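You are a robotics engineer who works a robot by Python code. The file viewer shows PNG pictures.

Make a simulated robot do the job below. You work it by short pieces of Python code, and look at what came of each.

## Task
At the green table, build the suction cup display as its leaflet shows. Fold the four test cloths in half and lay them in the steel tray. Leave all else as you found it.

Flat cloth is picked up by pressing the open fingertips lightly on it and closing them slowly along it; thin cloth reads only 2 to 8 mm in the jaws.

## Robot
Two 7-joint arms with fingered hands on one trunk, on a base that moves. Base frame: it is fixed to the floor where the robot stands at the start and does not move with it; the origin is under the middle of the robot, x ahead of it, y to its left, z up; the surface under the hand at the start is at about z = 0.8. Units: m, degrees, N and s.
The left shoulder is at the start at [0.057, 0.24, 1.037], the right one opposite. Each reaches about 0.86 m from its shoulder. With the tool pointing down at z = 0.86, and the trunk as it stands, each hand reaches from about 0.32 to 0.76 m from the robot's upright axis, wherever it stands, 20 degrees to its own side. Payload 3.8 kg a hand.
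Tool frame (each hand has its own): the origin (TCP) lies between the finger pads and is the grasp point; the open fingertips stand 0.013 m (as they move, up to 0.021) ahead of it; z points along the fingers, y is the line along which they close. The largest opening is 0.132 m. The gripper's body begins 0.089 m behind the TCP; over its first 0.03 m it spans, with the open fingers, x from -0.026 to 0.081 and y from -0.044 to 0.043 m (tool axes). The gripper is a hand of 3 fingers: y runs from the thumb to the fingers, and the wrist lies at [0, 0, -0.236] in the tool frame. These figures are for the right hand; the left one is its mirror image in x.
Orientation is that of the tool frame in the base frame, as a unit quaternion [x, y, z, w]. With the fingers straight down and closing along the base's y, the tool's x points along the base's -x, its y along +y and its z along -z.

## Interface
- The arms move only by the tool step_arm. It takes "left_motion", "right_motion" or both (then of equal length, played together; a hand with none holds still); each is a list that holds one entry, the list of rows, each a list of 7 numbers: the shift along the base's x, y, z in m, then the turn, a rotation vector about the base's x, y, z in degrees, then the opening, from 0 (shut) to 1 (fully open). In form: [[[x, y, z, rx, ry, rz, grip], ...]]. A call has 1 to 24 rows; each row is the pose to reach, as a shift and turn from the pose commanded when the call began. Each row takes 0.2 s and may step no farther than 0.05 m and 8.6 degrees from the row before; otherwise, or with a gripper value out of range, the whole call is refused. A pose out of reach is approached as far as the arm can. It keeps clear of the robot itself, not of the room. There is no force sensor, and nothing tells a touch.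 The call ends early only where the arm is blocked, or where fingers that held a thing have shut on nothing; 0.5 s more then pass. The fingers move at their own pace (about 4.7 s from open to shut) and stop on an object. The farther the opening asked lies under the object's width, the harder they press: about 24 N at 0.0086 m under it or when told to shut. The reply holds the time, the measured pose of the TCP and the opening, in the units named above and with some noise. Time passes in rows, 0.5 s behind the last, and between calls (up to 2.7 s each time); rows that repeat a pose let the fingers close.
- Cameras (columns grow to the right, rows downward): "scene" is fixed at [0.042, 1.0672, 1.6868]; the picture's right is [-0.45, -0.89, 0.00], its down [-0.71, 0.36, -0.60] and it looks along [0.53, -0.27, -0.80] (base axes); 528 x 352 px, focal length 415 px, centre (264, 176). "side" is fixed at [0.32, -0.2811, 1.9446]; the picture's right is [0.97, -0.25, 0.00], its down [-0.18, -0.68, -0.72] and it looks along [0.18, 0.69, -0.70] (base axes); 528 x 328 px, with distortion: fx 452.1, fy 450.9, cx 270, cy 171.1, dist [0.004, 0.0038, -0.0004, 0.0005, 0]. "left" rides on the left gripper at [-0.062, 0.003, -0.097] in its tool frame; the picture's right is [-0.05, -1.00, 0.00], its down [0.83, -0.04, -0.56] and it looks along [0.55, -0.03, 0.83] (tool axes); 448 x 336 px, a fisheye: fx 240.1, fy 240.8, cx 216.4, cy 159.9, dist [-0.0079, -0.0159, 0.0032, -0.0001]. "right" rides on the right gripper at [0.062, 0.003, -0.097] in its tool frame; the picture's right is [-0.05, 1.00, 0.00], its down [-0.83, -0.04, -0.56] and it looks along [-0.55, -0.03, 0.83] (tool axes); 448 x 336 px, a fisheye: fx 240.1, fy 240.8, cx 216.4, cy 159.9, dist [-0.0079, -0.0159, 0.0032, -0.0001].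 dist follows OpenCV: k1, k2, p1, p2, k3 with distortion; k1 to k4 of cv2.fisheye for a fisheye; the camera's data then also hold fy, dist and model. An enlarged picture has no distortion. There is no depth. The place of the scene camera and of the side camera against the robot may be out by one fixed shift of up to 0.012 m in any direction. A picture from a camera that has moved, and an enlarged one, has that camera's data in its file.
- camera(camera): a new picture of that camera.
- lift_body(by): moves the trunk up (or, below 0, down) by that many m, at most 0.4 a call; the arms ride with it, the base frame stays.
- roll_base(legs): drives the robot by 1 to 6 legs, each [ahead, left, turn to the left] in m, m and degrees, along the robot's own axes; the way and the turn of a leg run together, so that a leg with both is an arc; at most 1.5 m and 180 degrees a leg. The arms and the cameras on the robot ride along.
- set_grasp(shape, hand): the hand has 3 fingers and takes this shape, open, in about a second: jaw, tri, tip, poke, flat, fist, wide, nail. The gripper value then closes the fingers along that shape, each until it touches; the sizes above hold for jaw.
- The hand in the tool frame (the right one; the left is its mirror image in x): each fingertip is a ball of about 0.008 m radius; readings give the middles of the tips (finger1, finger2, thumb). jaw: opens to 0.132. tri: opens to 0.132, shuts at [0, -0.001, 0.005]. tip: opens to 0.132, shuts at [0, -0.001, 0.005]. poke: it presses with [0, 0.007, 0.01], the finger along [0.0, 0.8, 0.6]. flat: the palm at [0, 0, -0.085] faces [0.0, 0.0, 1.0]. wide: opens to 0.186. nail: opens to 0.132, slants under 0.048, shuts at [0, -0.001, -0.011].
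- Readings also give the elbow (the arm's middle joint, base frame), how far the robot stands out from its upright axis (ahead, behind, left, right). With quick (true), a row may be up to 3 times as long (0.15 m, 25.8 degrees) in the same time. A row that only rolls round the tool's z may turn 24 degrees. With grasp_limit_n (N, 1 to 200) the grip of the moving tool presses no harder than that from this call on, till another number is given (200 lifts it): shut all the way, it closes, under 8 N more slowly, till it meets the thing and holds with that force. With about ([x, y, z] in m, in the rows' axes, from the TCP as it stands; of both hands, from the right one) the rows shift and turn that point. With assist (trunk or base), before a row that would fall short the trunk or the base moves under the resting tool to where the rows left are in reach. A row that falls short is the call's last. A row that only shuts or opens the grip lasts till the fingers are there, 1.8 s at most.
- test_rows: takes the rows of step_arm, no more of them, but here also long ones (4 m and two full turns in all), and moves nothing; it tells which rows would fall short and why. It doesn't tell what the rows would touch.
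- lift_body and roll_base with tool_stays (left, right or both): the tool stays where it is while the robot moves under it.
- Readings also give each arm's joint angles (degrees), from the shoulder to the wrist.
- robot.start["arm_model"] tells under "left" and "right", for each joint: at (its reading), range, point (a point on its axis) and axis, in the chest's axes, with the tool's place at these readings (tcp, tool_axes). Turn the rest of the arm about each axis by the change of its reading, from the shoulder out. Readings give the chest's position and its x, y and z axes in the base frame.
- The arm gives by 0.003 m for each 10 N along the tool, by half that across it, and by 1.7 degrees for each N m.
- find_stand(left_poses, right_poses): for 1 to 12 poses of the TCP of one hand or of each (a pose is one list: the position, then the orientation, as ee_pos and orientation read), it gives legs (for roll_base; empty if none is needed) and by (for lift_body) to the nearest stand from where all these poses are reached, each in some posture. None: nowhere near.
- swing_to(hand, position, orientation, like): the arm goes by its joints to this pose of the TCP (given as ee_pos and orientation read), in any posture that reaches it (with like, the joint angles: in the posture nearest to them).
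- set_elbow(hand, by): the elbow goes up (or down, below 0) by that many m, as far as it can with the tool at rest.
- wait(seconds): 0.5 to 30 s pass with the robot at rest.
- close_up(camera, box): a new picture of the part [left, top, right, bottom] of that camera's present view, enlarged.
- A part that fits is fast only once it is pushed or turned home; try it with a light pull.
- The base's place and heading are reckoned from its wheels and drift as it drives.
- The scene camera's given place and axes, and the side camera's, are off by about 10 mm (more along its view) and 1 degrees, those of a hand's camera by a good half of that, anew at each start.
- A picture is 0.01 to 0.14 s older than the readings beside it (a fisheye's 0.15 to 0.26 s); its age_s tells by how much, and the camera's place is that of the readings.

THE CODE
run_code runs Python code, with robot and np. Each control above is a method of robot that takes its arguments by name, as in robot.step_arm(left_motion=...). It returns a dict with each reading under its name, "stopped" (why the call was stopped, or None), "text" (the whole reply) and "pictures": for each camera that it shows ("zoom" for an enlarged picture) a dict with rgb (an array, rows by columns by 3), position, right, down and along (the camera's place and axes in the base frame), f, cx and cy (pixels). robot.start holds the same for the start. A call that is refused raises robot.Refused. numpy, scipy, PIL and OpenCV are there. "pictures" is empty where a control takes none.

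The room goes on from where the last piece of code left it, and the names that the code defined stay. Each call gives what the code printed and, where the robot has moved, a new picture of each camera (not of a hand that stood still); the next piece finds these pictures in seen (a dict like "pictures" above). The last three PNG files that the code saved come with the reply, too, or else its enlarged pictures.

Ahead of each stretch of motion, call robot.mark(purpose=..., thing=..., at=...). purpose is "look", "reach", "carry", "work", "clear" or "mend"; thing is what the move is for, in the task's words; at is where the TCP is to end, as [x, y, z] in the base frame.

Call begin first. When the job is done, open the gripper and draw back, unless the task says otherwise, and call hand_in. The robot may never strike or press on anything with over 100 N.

Request:
begin()

```text
The code runs in /workdir/runs/start0.
t: 0.0
left_ee_pos: [0.3294, 0.4171, 0.994]
left_orientation: [-0.002, 1.0, 0.004, -0.002]
left_width: 0.1319
left_shape: jaw
left_fingertips: [[-0.0116, 0.0742, 0.0052], [0.0113, 0.0736, 0.0043], [-0.0002, -0.0757, 0.0039]]
left_joint angles: [-56.5, 98.4, 113.7, 116.4, -64.0, 107.6, -56.0]
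left_elbow: [0.0832, 0.5489, 1.1299]
right_ee_pos: [0.4402, 0.0397, 0.9589]
right_orientation: [0.005, 1.0, 0.0, 0.001]
right_width: 0.1319
right_shape: jaw
right_fingertips: [[0.0115, 0.0734, 0.0045], [-0.0114, 0.0739, 0.0051], [-0.0004, -0.0748, 0.0045]]
right_joint angles: [135.6, 38.7, -71.4, 94.7, 108.8, -97.5, -1.2]
right_elbow: [0.402, -0.253, 1.147]
trunk travel left (down, up): [-0.331, 0.151]
robot x, y, heading: [-0.0031, -0.0003, 0.3]
stands out: [0.49, 0.28, 0.62, 0.32]
chest position: [0.05, 0.0002, 1.0309]
chest axes: [[0.8615, 0.0, -0.5078], [0.0, 1.0, 0.0], [0.5078, 0.0, 0.8615]]
at 0 s; pictures: scene, right, left, side
```

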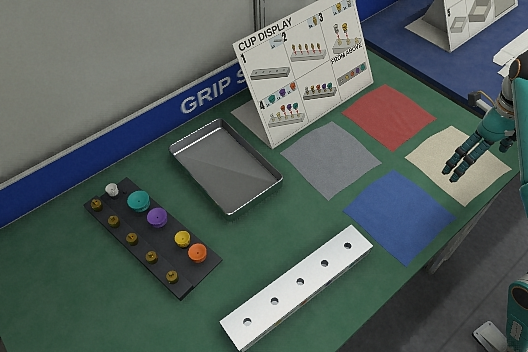

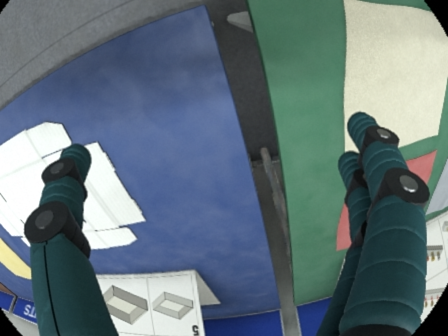

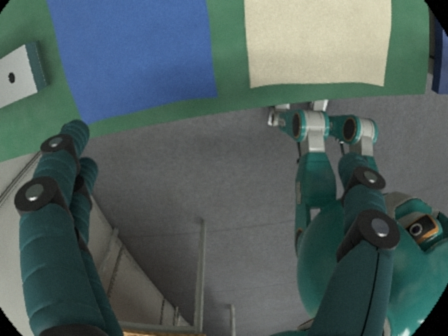

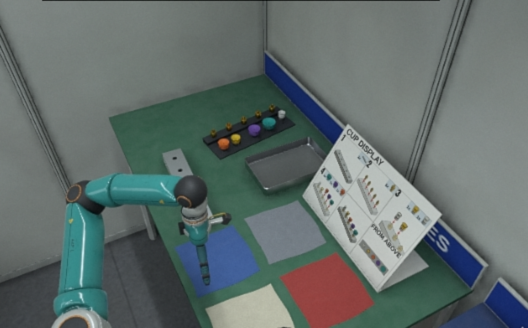

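```python
import json
from PIL import Image
print(robot.start.keys())
for k,v in robot.start['pictures'].items():
    print(k,{a:(b if a!='rgb' else b.shape) for a,b in v.items()})
print(robot.start['arm_model'])
r=robot.close_up(camera='scene',box=[225,0,385,150])
print(r['text'])
Image.fromarray(r['pictures']['zoom']['rgb']).save('z1.png')
r=robot.close_up(camera='side',box=[295,115,455,295])
Image.fromarray(r['pictures']['zoom']['rgb']).save('z2.png')
print(r['pictures']['zoom']['rgb'].shape)
```

```text
dict_keys(['stopped', 'text', 't', 'left_ee_pos', 'left_orientation', 'left_width', 'left_shape', 'left_fingertips', 'left_joint angles', 'left_elbow', 'right_ee_pos', 'right_orientation', 'right_width', 'right_shape', 'right_fingertips', 'right_joint angles', 'right_elbow', 'trunk travel left (down, up)', 'robot x, y, heading', 'stands out', 'chest position', 'chest axes', 'pictures', 'arm_model'])
scene {'position': array([0.042 , 1.0672, 1.6868]), 'right': array([-0.4521, -0.892 ,  0.    ]), 'down': array([-0.7141,  0.3619, -0.5992]), 'along': array([ 0.5345, -0.2709, -0.8006]), 'f': 415.1, 'cx': 264.0, 'cy': 176.0, 'age_s': 0.082, 'rgb': (352, 528, 3)}
right {'position': array([0.3783, 0.0437, 1.0551]), 'right': array([ 6.410e-02,  9.979e-01, -4.000e-04]), 'down': array([ 0.8288, -0.053 ,  0.557 ]), 'along': array([ 0.5559, -0.0361, -0.8305]), 'f': 240.1, 'cx': 216.4, 'cy': 159.9, 'fy': 240.8, 'dist': array([-0.0079, -0.0159,  0.0032, -0.0001]), 'model': 'fisheye', 'age_s': 0.183, 'rgb': (336, 448, 3)}
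left {'position': array([0.3929, 0.4198, 1.0917]), 'right': array([ 0.0551, -0.9985, -0.0077]), 'down': array([-0.8284, -0.0501,  0.5579]), 'along': array([-0.5575, -0.0243, -0.8298]), 'f': 240.1, 'cx': 216.4, 'cy': 159.9, 'fy': 240.8, 'dist': array([-0.0079, -0.0159,  0.0032, -0.0001]), 'model': 'fisheye', 'age_s': 0.201, 'rgb': (336, 448, 3)}
side {'position': array([ 0.32  , -0.2811,  1.9446]), 'right': array([ 0.9675, -0.2528,  0.    ]), 'down': array([-0.1764, -0.6753, -0.7161]), 'along': array([ 0.181 ,  0.6928, -0.698 ]), 'f': 452.1, 'cx': 270.0, 'cy': 171.1, 'fy': 450.9, 'dist': array([ 0.004 ,  0.0038, -0.0004,  0.0005,  0.    ]), 'model': 'radial', 'age_s': 0.044, 'rgb': (328, 528, 3)}
{'left': {'at': [-56.54, 98.41, 113.74, 116.36, -64.05, 107.63, -56.02], 'range': [[-66.0, 170.0], [-23.0, 147.0], [-147.0, 147.0], [2.0, 144.0], [-164.0, 164.0], [-115.0, 115.0], [-172.0, 172.0]], 'point': [[0.02, 0.1739, 0.0], [0.003, 0.2402, 0.0087], [-0.0093, 0.3339, 0.0292], [-0.0223, 0.5493, 0.1018], [0.0321, 0.5228, 0.181], [0.1402, 0.4152, 0.3141], [0.1679, 0.4157, 0.2666]], 'axis': [[0.0, -0.9553, -0.2955], [0.5513, 0.2465, -0.797], [0.1274, -0.969, -0.2116], [0.8366, 0.2196, -0.5019], [-0.5339, 0.5317, -0.6575], [0.4762, 0.8316, 0.2857], [-0.5042, -0.008, 0.8636]], 'slides': [False, False, False, False, False, False, False], 'tcp': [0.2594, 0.4171, 0.11], 'tool_axes': [[-0.8636, -0.0044, -0.5042], [-0.0078, 1.0, 0.0047], [0.5042, 0.008, -0.8636]]}, 'right': {'at': [135.64, 38.68, -71.36, 94.68, 108.84, -97.51, -1.21], 'range': [[-66.0, 170.0], [-23.0, 147.0], [-147.0, 147.0], [2.0, 144.0], [-164.0, 164.0], [-115.0, 115.0], [-172.0, 172.0]], 'point': [[0.02, -0.1739, 0.0], [0.0343, -0.2326, 0.0334], [0.0972, -0.2474, 0.1054], [0.2444, -0.253, 0.2789], [0.2599, -0.1608, 0.3135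], [0.252, 0.0398, 0.3395], [0.2801, 0.0398, 0.2922]], 'axis': [[0.0, -0.9553, 0.2955], [0.715, -0.2066, -0.6679], [0.6505, -0.1534, 0.7438], [-0.7594, -0.113, 0.6408], [-0.0389, 0.9909, 0.1286], [0.8599, -0.0324, 0.5094], [0.5097, -0.0002, -0.8604]], 'slides': [False, False, False, False, False, False, False], 'tcp': [0.3725, 0.0397, 0.1362], 'tool_axes': [[-0.8603, 0.0112, -0.5096], [0.0097, 0.9999, 0.0055], [0.5097, -0.0002, -0.8604]]}}
2.35 times; it has an f, cx and cy of its own
(328, 528, 3)
at 0 s; pictures: z1.png, z2.png
```

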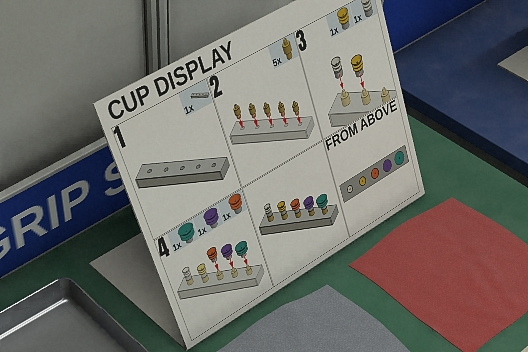

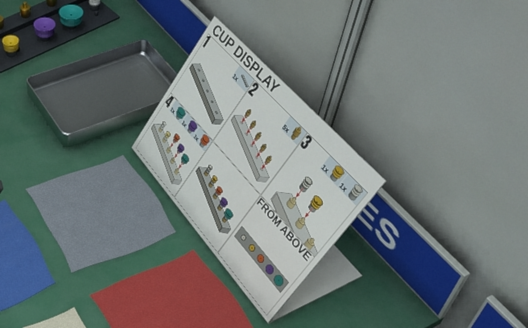

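```python
def zoom(cam,box,name=None,scale=2):
    r=robot.close_up(camera=cam,box=box)
    p=r['pictures']['zoom']
    if name:
        im=Image.fromarray(p['rgb'])
        im=im.resize((im.width*scale,im.height*scale),Image.LANCZOS)
        im.save(name)
    return p
zoom('scene',[262,5,332,65],'z1.png')
zoom('scene',[305,0,385,70],'z2.png')
zoom('scene',[255,75,345,135],'z3.png')
```

```text
at 0 s; pictures: z1.png, z2.png, z3.png
```

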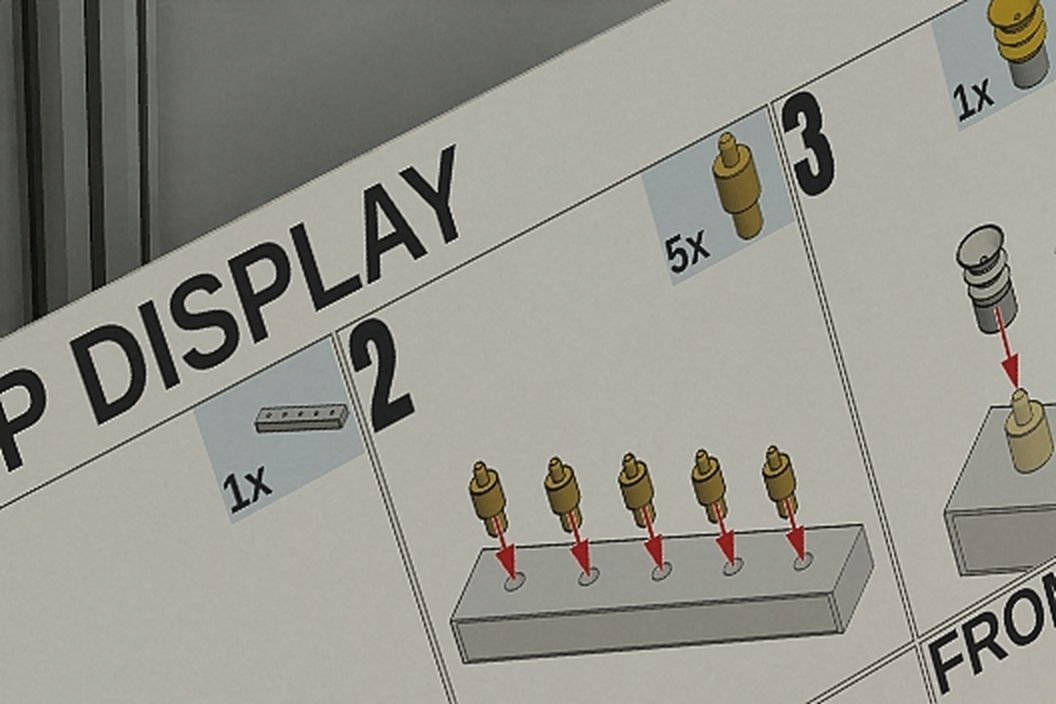

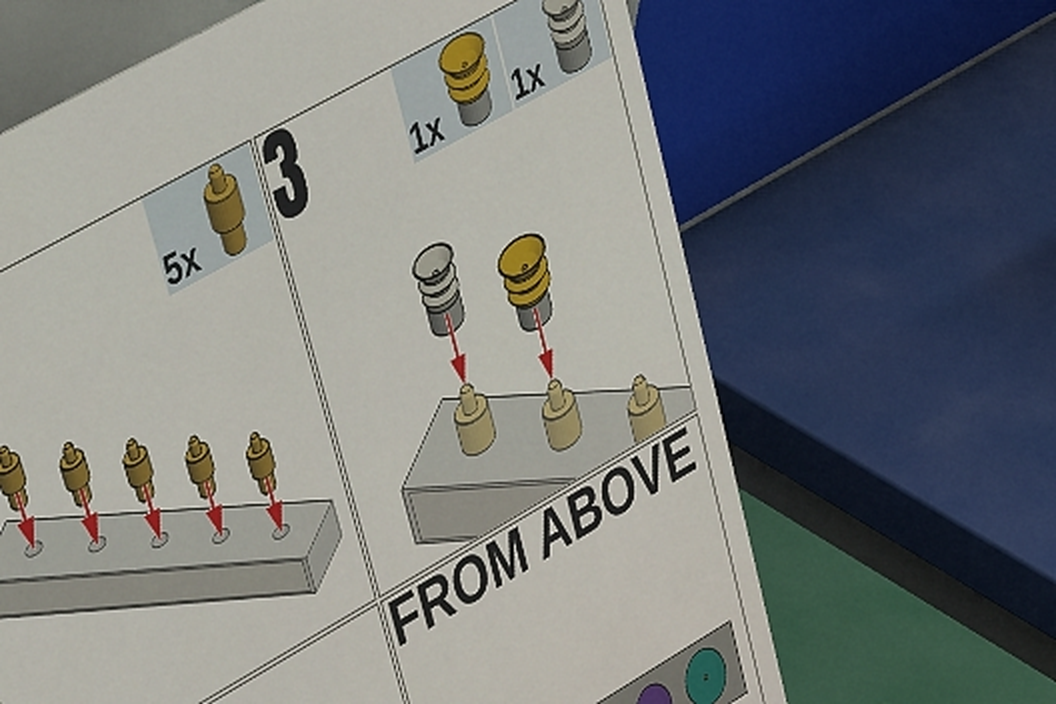

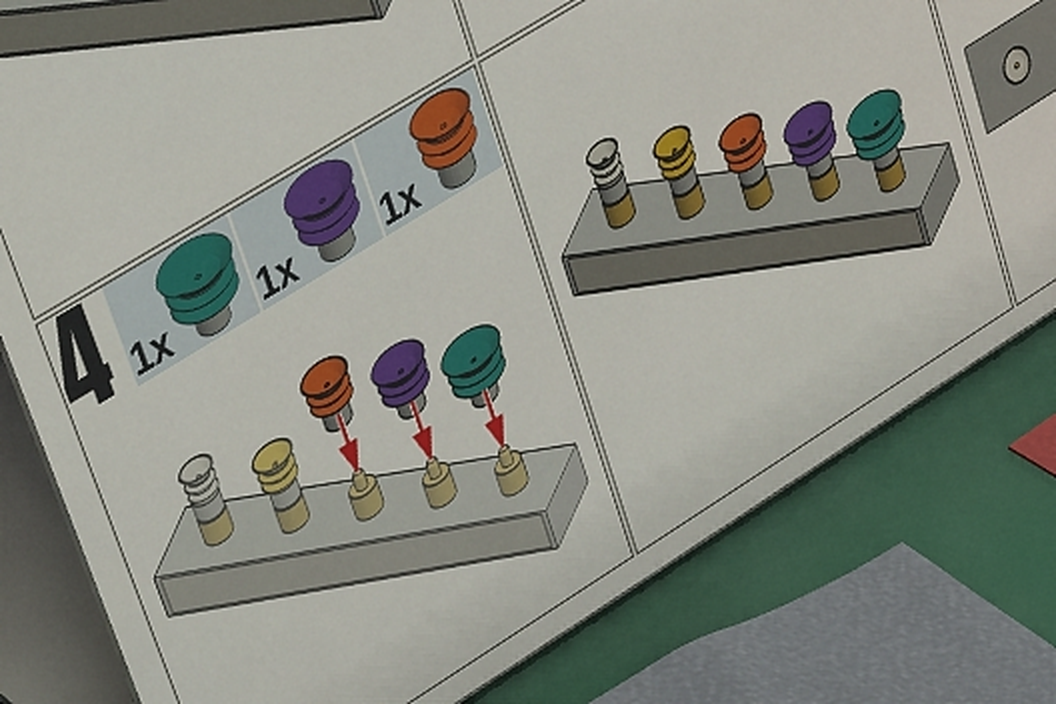

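```python
zoom('scene',[300,45,390,105],'z1.png')
zoom('scene',[75,170,255,305],'z2.png')
zoom('scene',[205,215,385,352],'z3.png')
```

```text
at 0 s; pictures: z1.png, z2.png, z3.png
```

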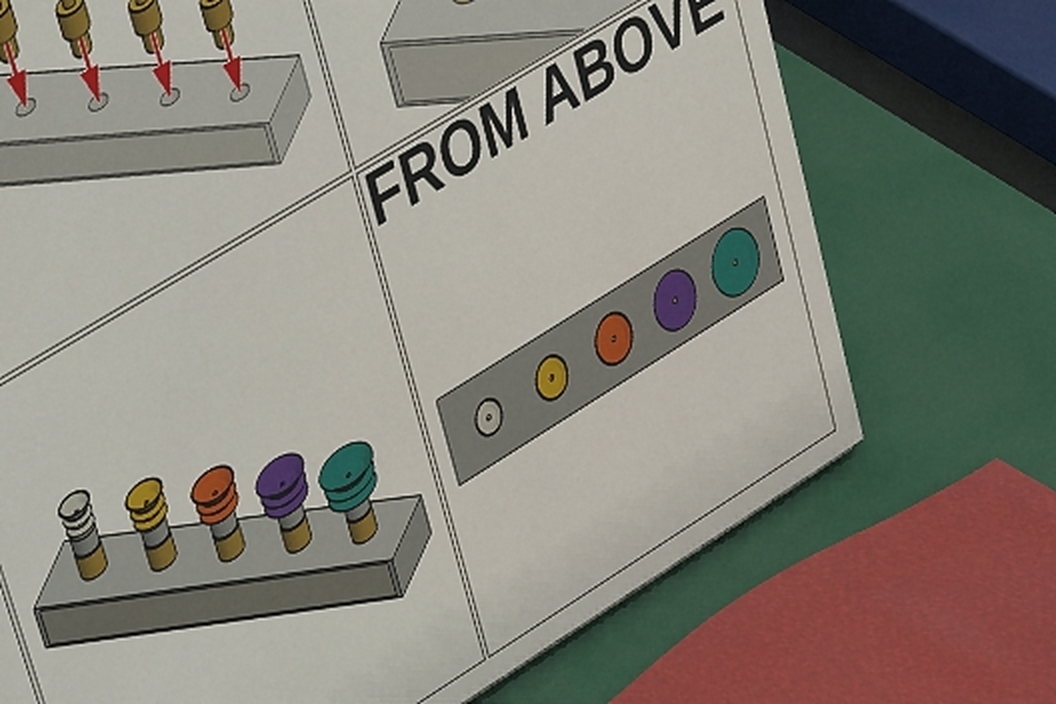

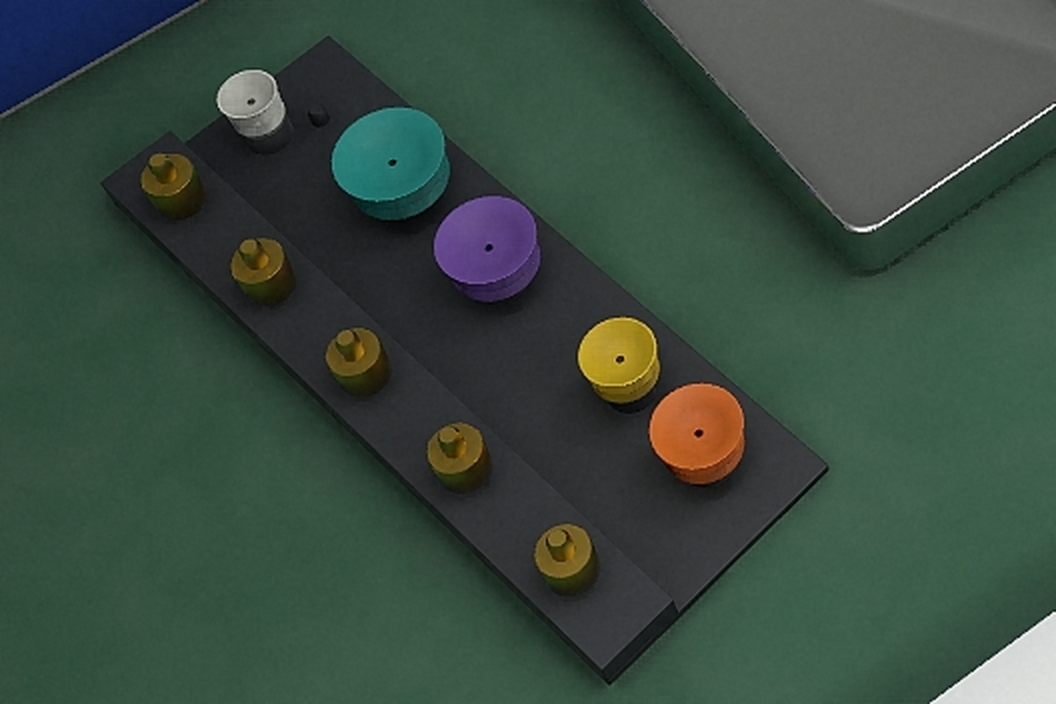

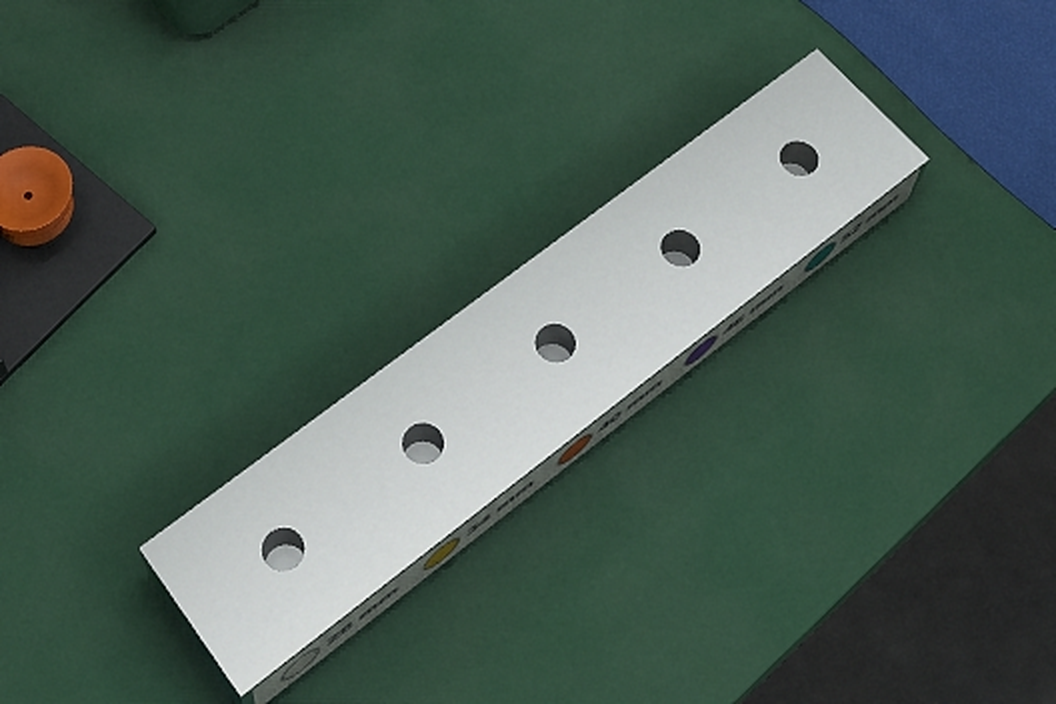

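```python
zs={}
zs['side_rack']=zoom('side',[195,95,305,165],'z1.png')
zs['side_bar']=zoom('side',[140,135,250,205],'z2.png')
zs['side_tray']=zoom('side',[225,120,355,205],'z3.png')
for k,v in zs.items(): print(k,{a:(b if a!='rgb' else b.shape) for a,b in v.items()})
```

```text
side_rack {'position': array([ 0.32  , -0.2811,  1.9446]), 'right': array([ 0.9675, -0.2528,  0.    ]), 'down': array([-0.1764, -0.6753, -0.7161]), 'along': array([ 0.181 ,  0.6928, -0.698 ]), 'f': 2117.0, 'cx': 357.6, 'cy': 356.9, 'age_s': 0.044, 'rgb': (328, 528, 3)}
side_bar {'position': array([ 0.32  , -0.2811,  1.9446]), 'right': array([ 0.9675, -0.2528,  0.    ]), 'down': array([-0.1764, -0.6753, -0.7161]), 'along': array([ 0.181 ,  0.6928, -0.698 ]), 'f': 2117.0, 'cx': 615.1, 'cy': 169.2, 'age_s': 0.044, 'rgb': (328, 528, 3)}
side_tray {'position': array([ 0.32  , -0.2811,  1.9446]), 'right': array([ 0.9675, -0.2528,  0.    ]), 'down': array([-0.1764, -0.6753, -0.7161]), 'along': array([ 0.181 ,  0.6928, -0.698 ]), 'f': 1741.9, 'cx': 186.8, 'cy': 197.4, 'age_s': 0.044, 'rgb': (328, 528, 3)}
at 0 s; pictures: z1.png, z2.png, z3.png
```

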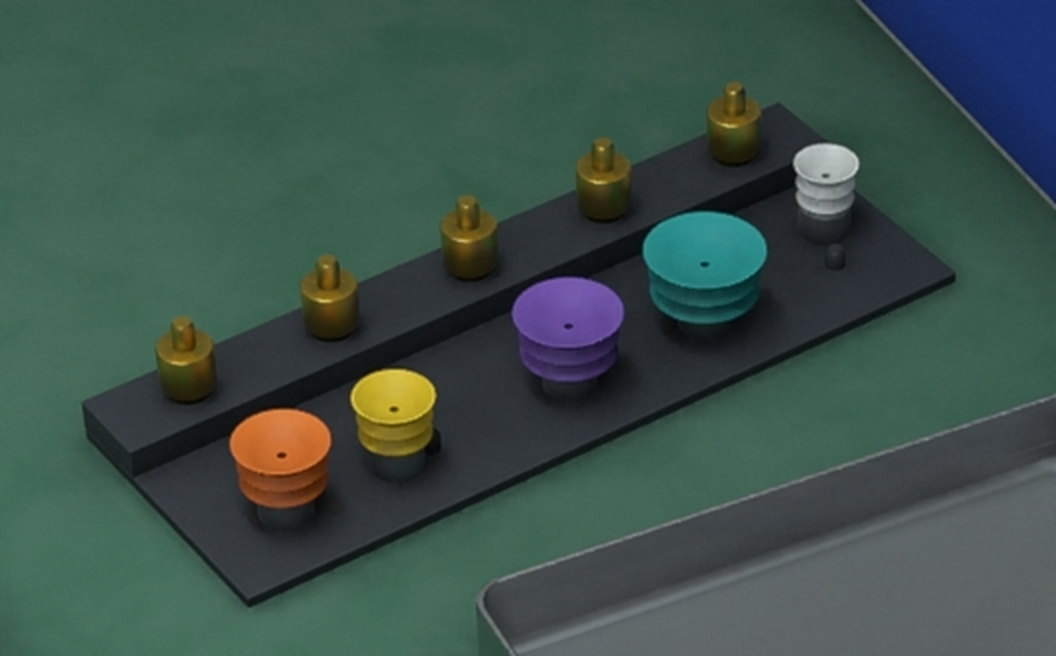

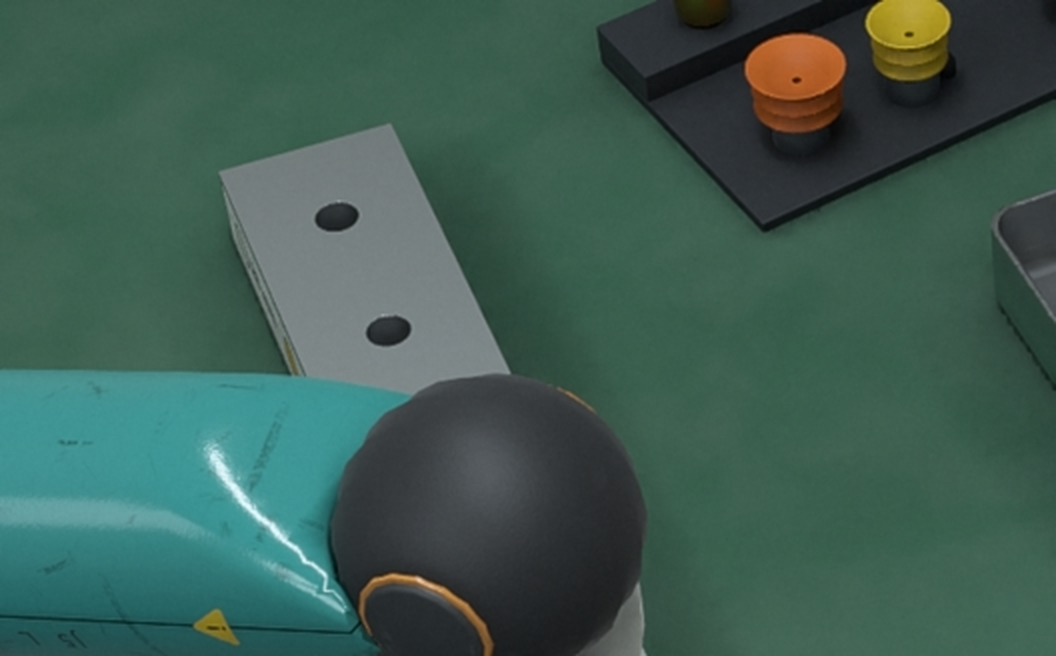

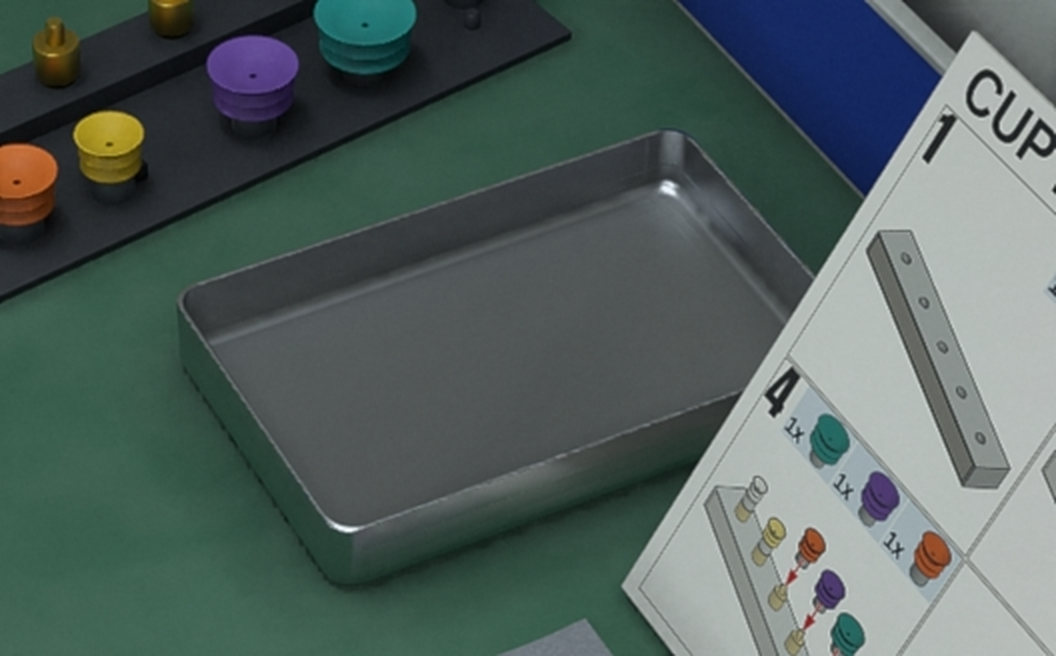

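```python
import cv2
from scipy.spatial.transform import Rotation as Rot
from scipy.optimize import least_squares
np.set_printoptions(precision=4,suppress=True,linewidth=160)
def ray(p,u,v):
    f=p['f']; fy=p.get('fy',f)
    if p.get('model')=='fisheye':
        K=np.array([[f,0,p['cx']],[0,fy,p['cy']],[0,0,1.]])
        x,y=cv2.fisheye.undistortPoints(np.array([[[u,v]]],float),K,np.array(p['dist'],float))[0,0]
    elif p.get('model')=='radial':
        K=np.array([[f,0,p['cx']],[0,fy,p['cy']],[0,0,1.]])
        x,y=cv2.undistortPoints(np.array([[[u,v]]],float),K,np.array(p['dist'],float))[0,0]
    else:
        x=(u-p['cx'])/f; y=(v-p['cy'])/fy
    d=x*np.array(p['right'])+y*np.array(p['down'])+np.array(p['along'])
    return np.array(p['position'],float),d/np.linalg.norm(d)
def onz(p,u,v,z):
    o,d=ray(p,u,v); return o+d*(z-o[2])/d[2]
def tri(rays):
    A=np.zeros((3,3));b=np.zeros(3)
    for o,d in rays:
        M=np.eye(3)-np.outer(d,d);A+=M;b+=M@o
    x=np.linalg.solve(A,b)
    return x,[float(np.linalg.norm(np.cross(x-o,d))) for o,d in rays]
def proj(p,X):
    X=np.atleast_2d(X)-np.array(p['position'])
    c=np.stack([X@np.array(p['right']),X@np.array(p['down']),X@np.array(p['along'])],1)
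    f=p['f']; fy=p.get('fy',f)
    K=np.array([[f,0,p['cx']],[0,fy,p['cy']],[0,0,1.]])
    if p.get('model')=='fisheye':
        return cv2.fisheye.projectPoints(c[:,None,:],np.zeros(3),np.zeros(3),K,np.array(p['dist'],float))[0][:,0]
    if p.get('model')=='radial':
        return cv2.projectPoints(c,np.zeros(3),np.zeros(3),K,np.array(p['dist'],float))[0][:,0]
    return np.stack([f*c[:,0]/c[:,2]+p['cx'],fy*c[:,1]/c[:,2]+p['cy']],1)
zs['sc_rack']=zoom('scene',[75,170,255,305])
zs['sc_bar']=zoom('scene',[205,215,385,352])
def R2(k,u,v): return ray(zs[k],(u+.5)/2-.5,(v+.5)/2-.5)
pairs={
 'pin1':((557,537),(183,322)),'pin2':((449,434),(327,260)),'pin3':((346,337),(467,201)),'pin4':((249,246),(602,143)),'pin5':((160,160),(734,87)),
 'orange_c':((698,433),(281,455)),'yellow_c':((620,359),(394,409)),'purple_c':((489,247),(568,326)),'teal_c':((392,162),(704,264)),'white_c':((251,101),(825,175)),
 'rack_a':((828,466),(249,599)),'rack_b':((329,37),(954,273)),'rack_c':((606,668),(84,404)),'rack_d':((101,182),(779,103)),'rack_e':((673,601),(131,454))}
for k,(a,b) in pairs.items():
    print(k,tri([R2('sc_rack',*a),R2('side_rack',*b)]))
for k,(a,b) in {'h1':((283,549),(337,216)),'h2':((423,443),(388,330)),'c1':((140,548),(391,124)),'c2':((241,696),(220,172))}.items():
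    print(k,tri([R2('sc_bar',*a),R2('side_bar',*b)]))
zs['sc_cl']=zoom('scene',[270,75,528,275],'z1.png')
zs['side_cl']=zoom('side',[165,190,390,328],'z2.png')
zs['sc_tray']=zoom('scene',[150,110,310,225],'z3.png')
```

```text
pin1 (array([0.4535, 1.0792, 0.8553]), [0.003426538113196389, 0.003426538113196408])
pin2 (array([0.5179, 1.1044, 0.8555]), [0.003379598435214011, 0.0033795984352139857])
pin3 (array([0.5828, 1.1301, 0.8548]), [0.003553742466889742, 0.003553742466889921])
pin4 (array([0.6475, 1.1559, 0.8546]), [0.003569012551218199, 0.00356901255121845])
pin5 (array([0.7122, 1.1807, 0.8543]), [0.0030932022198142018, 0.0030932022198141063])
orange_c (array([0.4803, 1.0095, 0.8366]), [0.003930152024569066, 0.003930152024568978])
yellow_c (array([0.5297, 1.027 , 0.8358]), [0.0038069742302546824, 0.003806974230254877])
purple_c (array([0.6101, 1.0603, 0.8368]), [0.003988802291505868, 0.0039888022915060065])
teal_c (array([0.6749, 1.0862, 0.8369]), [0.004046537209062898, 0.004046537209063037])
white_c (array([0.7418, 1.1364, 0.8341]), [0.0038632178067675477, 0.0038632178067675134])
rack_a (array([0.4561, 0.9621, 0.8054]), [0.0034461686633710715, 0.0034461686633708785])
rack_b (array([0.7883, 1.0935, 0.8038]), [0.003814950748284538, 0.0038149507482844645])
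rack_c (array([0.4089, 1.081 , 0.819 ]), [0.002705658099335974, 0.0027056580993361284])
rack_d (array([0.742 , 1.2137, 0.8173]), [0.0033138010022878764, 0.003313801002287965])
rack_e (array([0.4232, 1.046 , 0.8183]), [0.0031870969431268257, 0.0031870969431270664])
h1 (array([0.2933, 0.9757, 0.8347]), [0.0032209578270228603, 0.003220957827022929])
h2 (array([0.3055, 0.9066, 0.8353]), [0.0035912374690115685, 0.003591237469011393])
c1 (array([0.3197, 1.0259, 0.8336]), [0.003138473284933846, 0.0031384732849338943])
c2 (array([0.2513, 1.0137, 0.8337]), [0.0028537245732158404, 0.0028537245732160005])
at 0 s; pictures: z1.png, z2.png, z3.png
```

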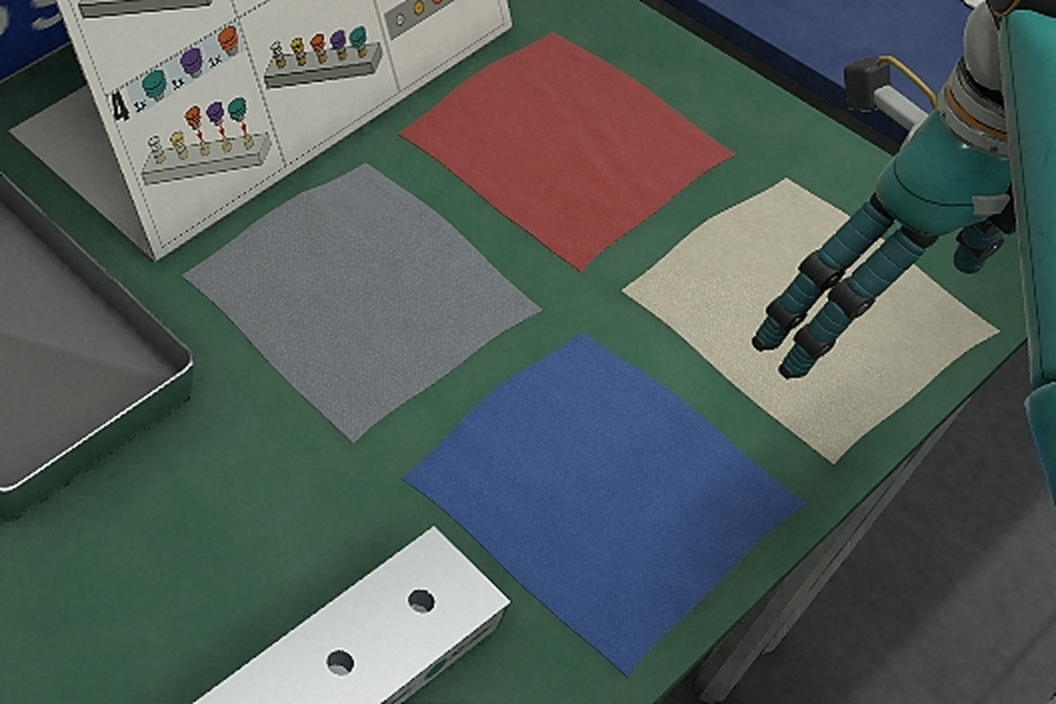

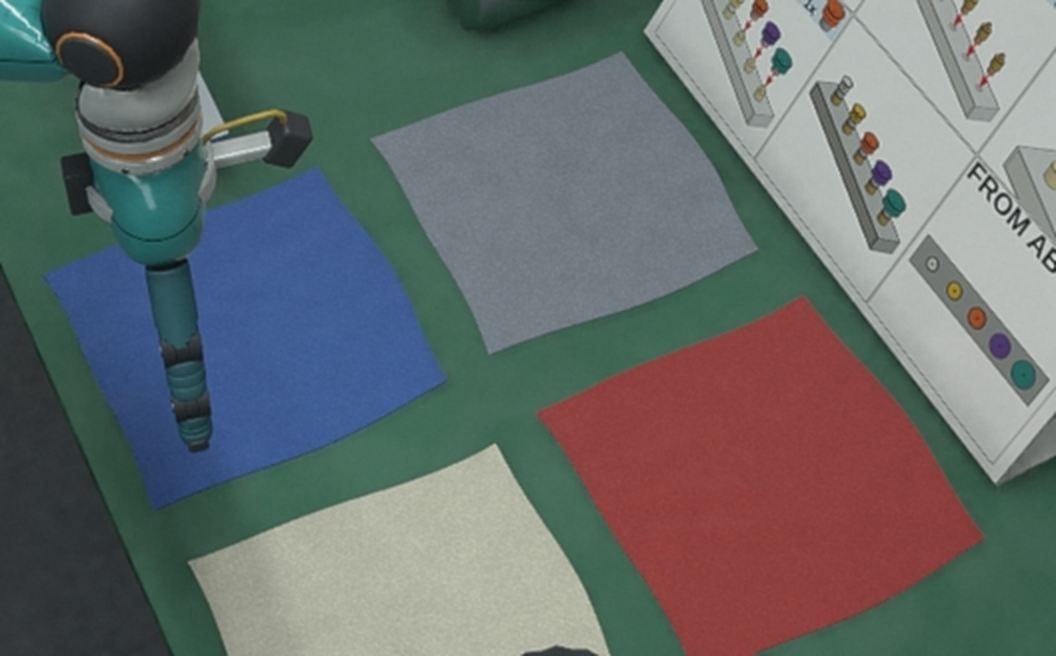

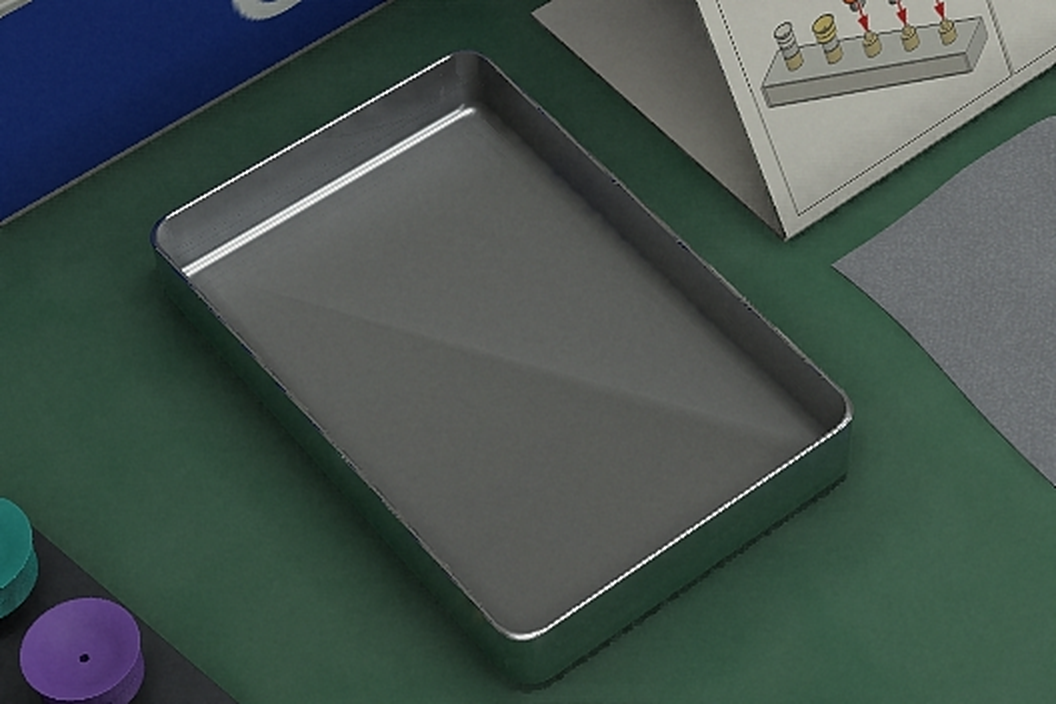

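```python
def Z2(k,u,v,z): return onz(zs[k],(u+.5)/2-.5,(v+.5)/2-.5,z)
cl={'grey':[((184,275),(622,52)),((365,163),(758,250)),((541,310),(490,353)),((353,442),(371,139))],
'blue':[((402,479),(318,167)),((582,333),(446,380)),((804,503),(154,509)),((628,676),(44,274))],
'red':[((399,133),(805,296)),((553,32),(984,539)),((735,154),None),((581,271),(537,412))],
'cream':[((622,290),(496,444)),((786,178),None),((1000,331),None),((835,463),(188,562))]}
for k,v in cl.items():
    for a,b in v:
        print(k,Z2('sc_cl',*a,0.802), tri([R2('sc_cl',*a),R2('side_cl',*b)]) if b else '')
print('tray')
for a,b in [((521,637),(183,297)),((851,412),(343,530)),((155,235),(672,130))]:
    print(tri([R2('sc_tray',*a),R2('side_tray',*b)]))
print(Z2('sc_tray',468,50,0.84))
print('holes')
for a in [(283,549),(423,443),(555,342),(680,247),(799,158)]: print(Z2('sc_bar',*a,0.835))
for a in [(140,548),(241,696),(818,49),(929,159)]: print('c',Z2('sc_bar',*a,0.835))
print('table edge',Z2('sc_cl',655,700,0.8),Z2('sc_cl',1025,340,0.8),Z2('sc_bar',735,700,0.8),Z2('sc_cl',640,0,0.8),Z2('sc_cl',890,152,0.8))
S=robot.start['pictures']
print('leaflet', tri([ray(S['scene'],234,43),ray(S['side'],348,124)]), tri([ray(S['scene'],273,148),ray(S['side'],303,196)]),tri([ray(S['scene'],373,83),ray(S['side'],378,292)]), onz(S['side'],441,214,1.03))
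for uv in [(110,117),(265,74),(160,235),(200,322),(470,292)]: print('table',onz(S['side'],*uv,0.8))
```

```text
grey [0.6838 0.6918 0.802 ] (array([0.6748, 0.6929, 0.8055]), [0.00550569144398477, 0.005505691443984883])
grey [0.7231 0.4983 0.802 ] (array([0.7112, 0.5014, 0.8065]), [0.007013309885304464, 0.007013309885304518])
grey [0.5276 0.4617 0.802 ] (array([0.5179, 0.4658, 0.8082]), [0.005820224031731882, 0.0058202240317316726])
grey [0.4894 0.6571 0.802 ] (array([0.482 , 0.6582, 0.8056]), [0.00523130045551784, 0.005231300455517731])
blue [0.4469 0.6428 0.802 ] (array([0.441 , 0.6435, 0.8045]), [0.004510571205426536, 0.004510571205426628])
blue [0.4951 0.4473 0.802 ] (array([0.4855, 0.4523, 0.8094]), [0.0053420412184599485, 0.005342041218459831])
blue [0.3023 0.4015 0.802 ] (array([0.2953, 0.4072, 0.8105]), [0.004529852830762986, 0.0045298528307629125])
blue [0.2539 0.5949 0.802 ] (array([0.249 , 0.5973, 0.8076]), [0.0035880332378742017, 0.0035880332378742897])
red [0.7401 0.4532 0.802 ] (array([0.7274, 0.4577, 0.8079]), [0.006635631991431437, 0.006635631991431444])
red [0.7857 0.2574 0.802 ] (array([0.7684, 0.2667, 0.8109]), [0.007977034993805426, 0.00797703499380531])
red [0.5909 0.2141 0.802 ] 
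red [0.5455 0.4097 0.802 ] (array([0.5347, 0.4155, 0.8099]), [0.0057004844054212925, 0.005700484405420983])
cream [0.5153 0.3931 0.802 ] (array([0.5044, 0.3995, 0.8107]), [0.005745611365295469, 0.005745611365295544])
cream [0.55  0.195 0.802] 
cream [0.3518 0.1604 0.802 ] 
cream [0.3178 0.3584 0.802 ] (array([0.3098, 0.3665, 0.813 ]), [0.004639358474317245, 0.0046393584743172145])
tray
(array([0.5406, 0.9058, 0.8389]), [0.004016121446523608, 0.004016121446523427])
(array([0.5765, 0.7398, 0.8406]), [0.004858692955453509, 0.0048586929554535075])
(array([0.8007, 0.965 , 0.8388]), [0.004401217592961752, 0.0044012175929615815])
[0.8474 0.799  0.84  ]
holes
[0.2965 0.9764 0.835 ]
[0.3093 0.9072 0.835 ]
[0.3224 0.8378 0.835 ]
[0.3354 0.7683 0.835 ]
[0.3479 0.6987 0.835 ]
c [0.3224 1.0267 0.835 ]
c [0.2539 1.0144 0.835 ]
c [0.3904 0.6598 0.835 ]
c [0.3214 0.6476 0.835 ]
table edge [0.2333 0.5889 0.8   ] [0.3375 0.148  0.8   ] [0.1731 0.8389 0.8   ] [0.787  0.1566 0.8   ] [0.5346 0.0935 0.8   ]
leaflet (array([0.8426, 0.7394, 1.0669]), [0.006417908976534988, 0.0064179089765348035]) (array([0.6975, 0.7035, 0.8089]), [0.005101460908069228, 0.00510146090806924]) (array([0.7911, 0.2974, 0.8107]), [0.006321520965097725, 0.0063215209650976]) [0.9524 0.3553 1.03  ]
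table [0.0579 1.3329 0.8   ]
table [0.7583 1.4888 0.8   ]
table [0.2063 0.6618 0.8   ]
table [0.286  0.3365 0.8   ]
table [1.0416 0.2339 0.8   ]
at 0 s; pictures: none, as the robot has not moved
```

```python
import time
def save(p,name,scale=2,gamma=1.0):
    a=p['rgb'] if isinstance(p,dict) else p
    if gamma!=1: a=(255*(a/255.)**gamma).astype(np.uint8)
    im=Image.fromarray(a); im.resize((int(im.width*scale),int(im.height*scale)),Image.LANCZOS).save(name)
save(S['left'],'z1.png',2.4,0.8)
save(zoom('scene',[330,180,528,352]),'z2.png',2,0.6)
save(S['side'],'z3.png',2,0.7)
q0=[0,1,0,0]
print(robot.find_stand(left_poses=[[0.742,1.136,0.90]+q0,[0.712,1.18,0.85]+q0,[0.2965,0.976,0.86]+q0,[0.348,0.699,0.86]+q0,[0.348,0.699,0.95]+q0,[0.4535,1.079,0.84]+q0]))
```

```text
{'stopped': None, 'text': 'legs: None\nby: None', 'legs': None, 'by': None, 'pictures': {}}
at 0 s; pictures: scene, side, z1.png, z2.png, z3.png
```

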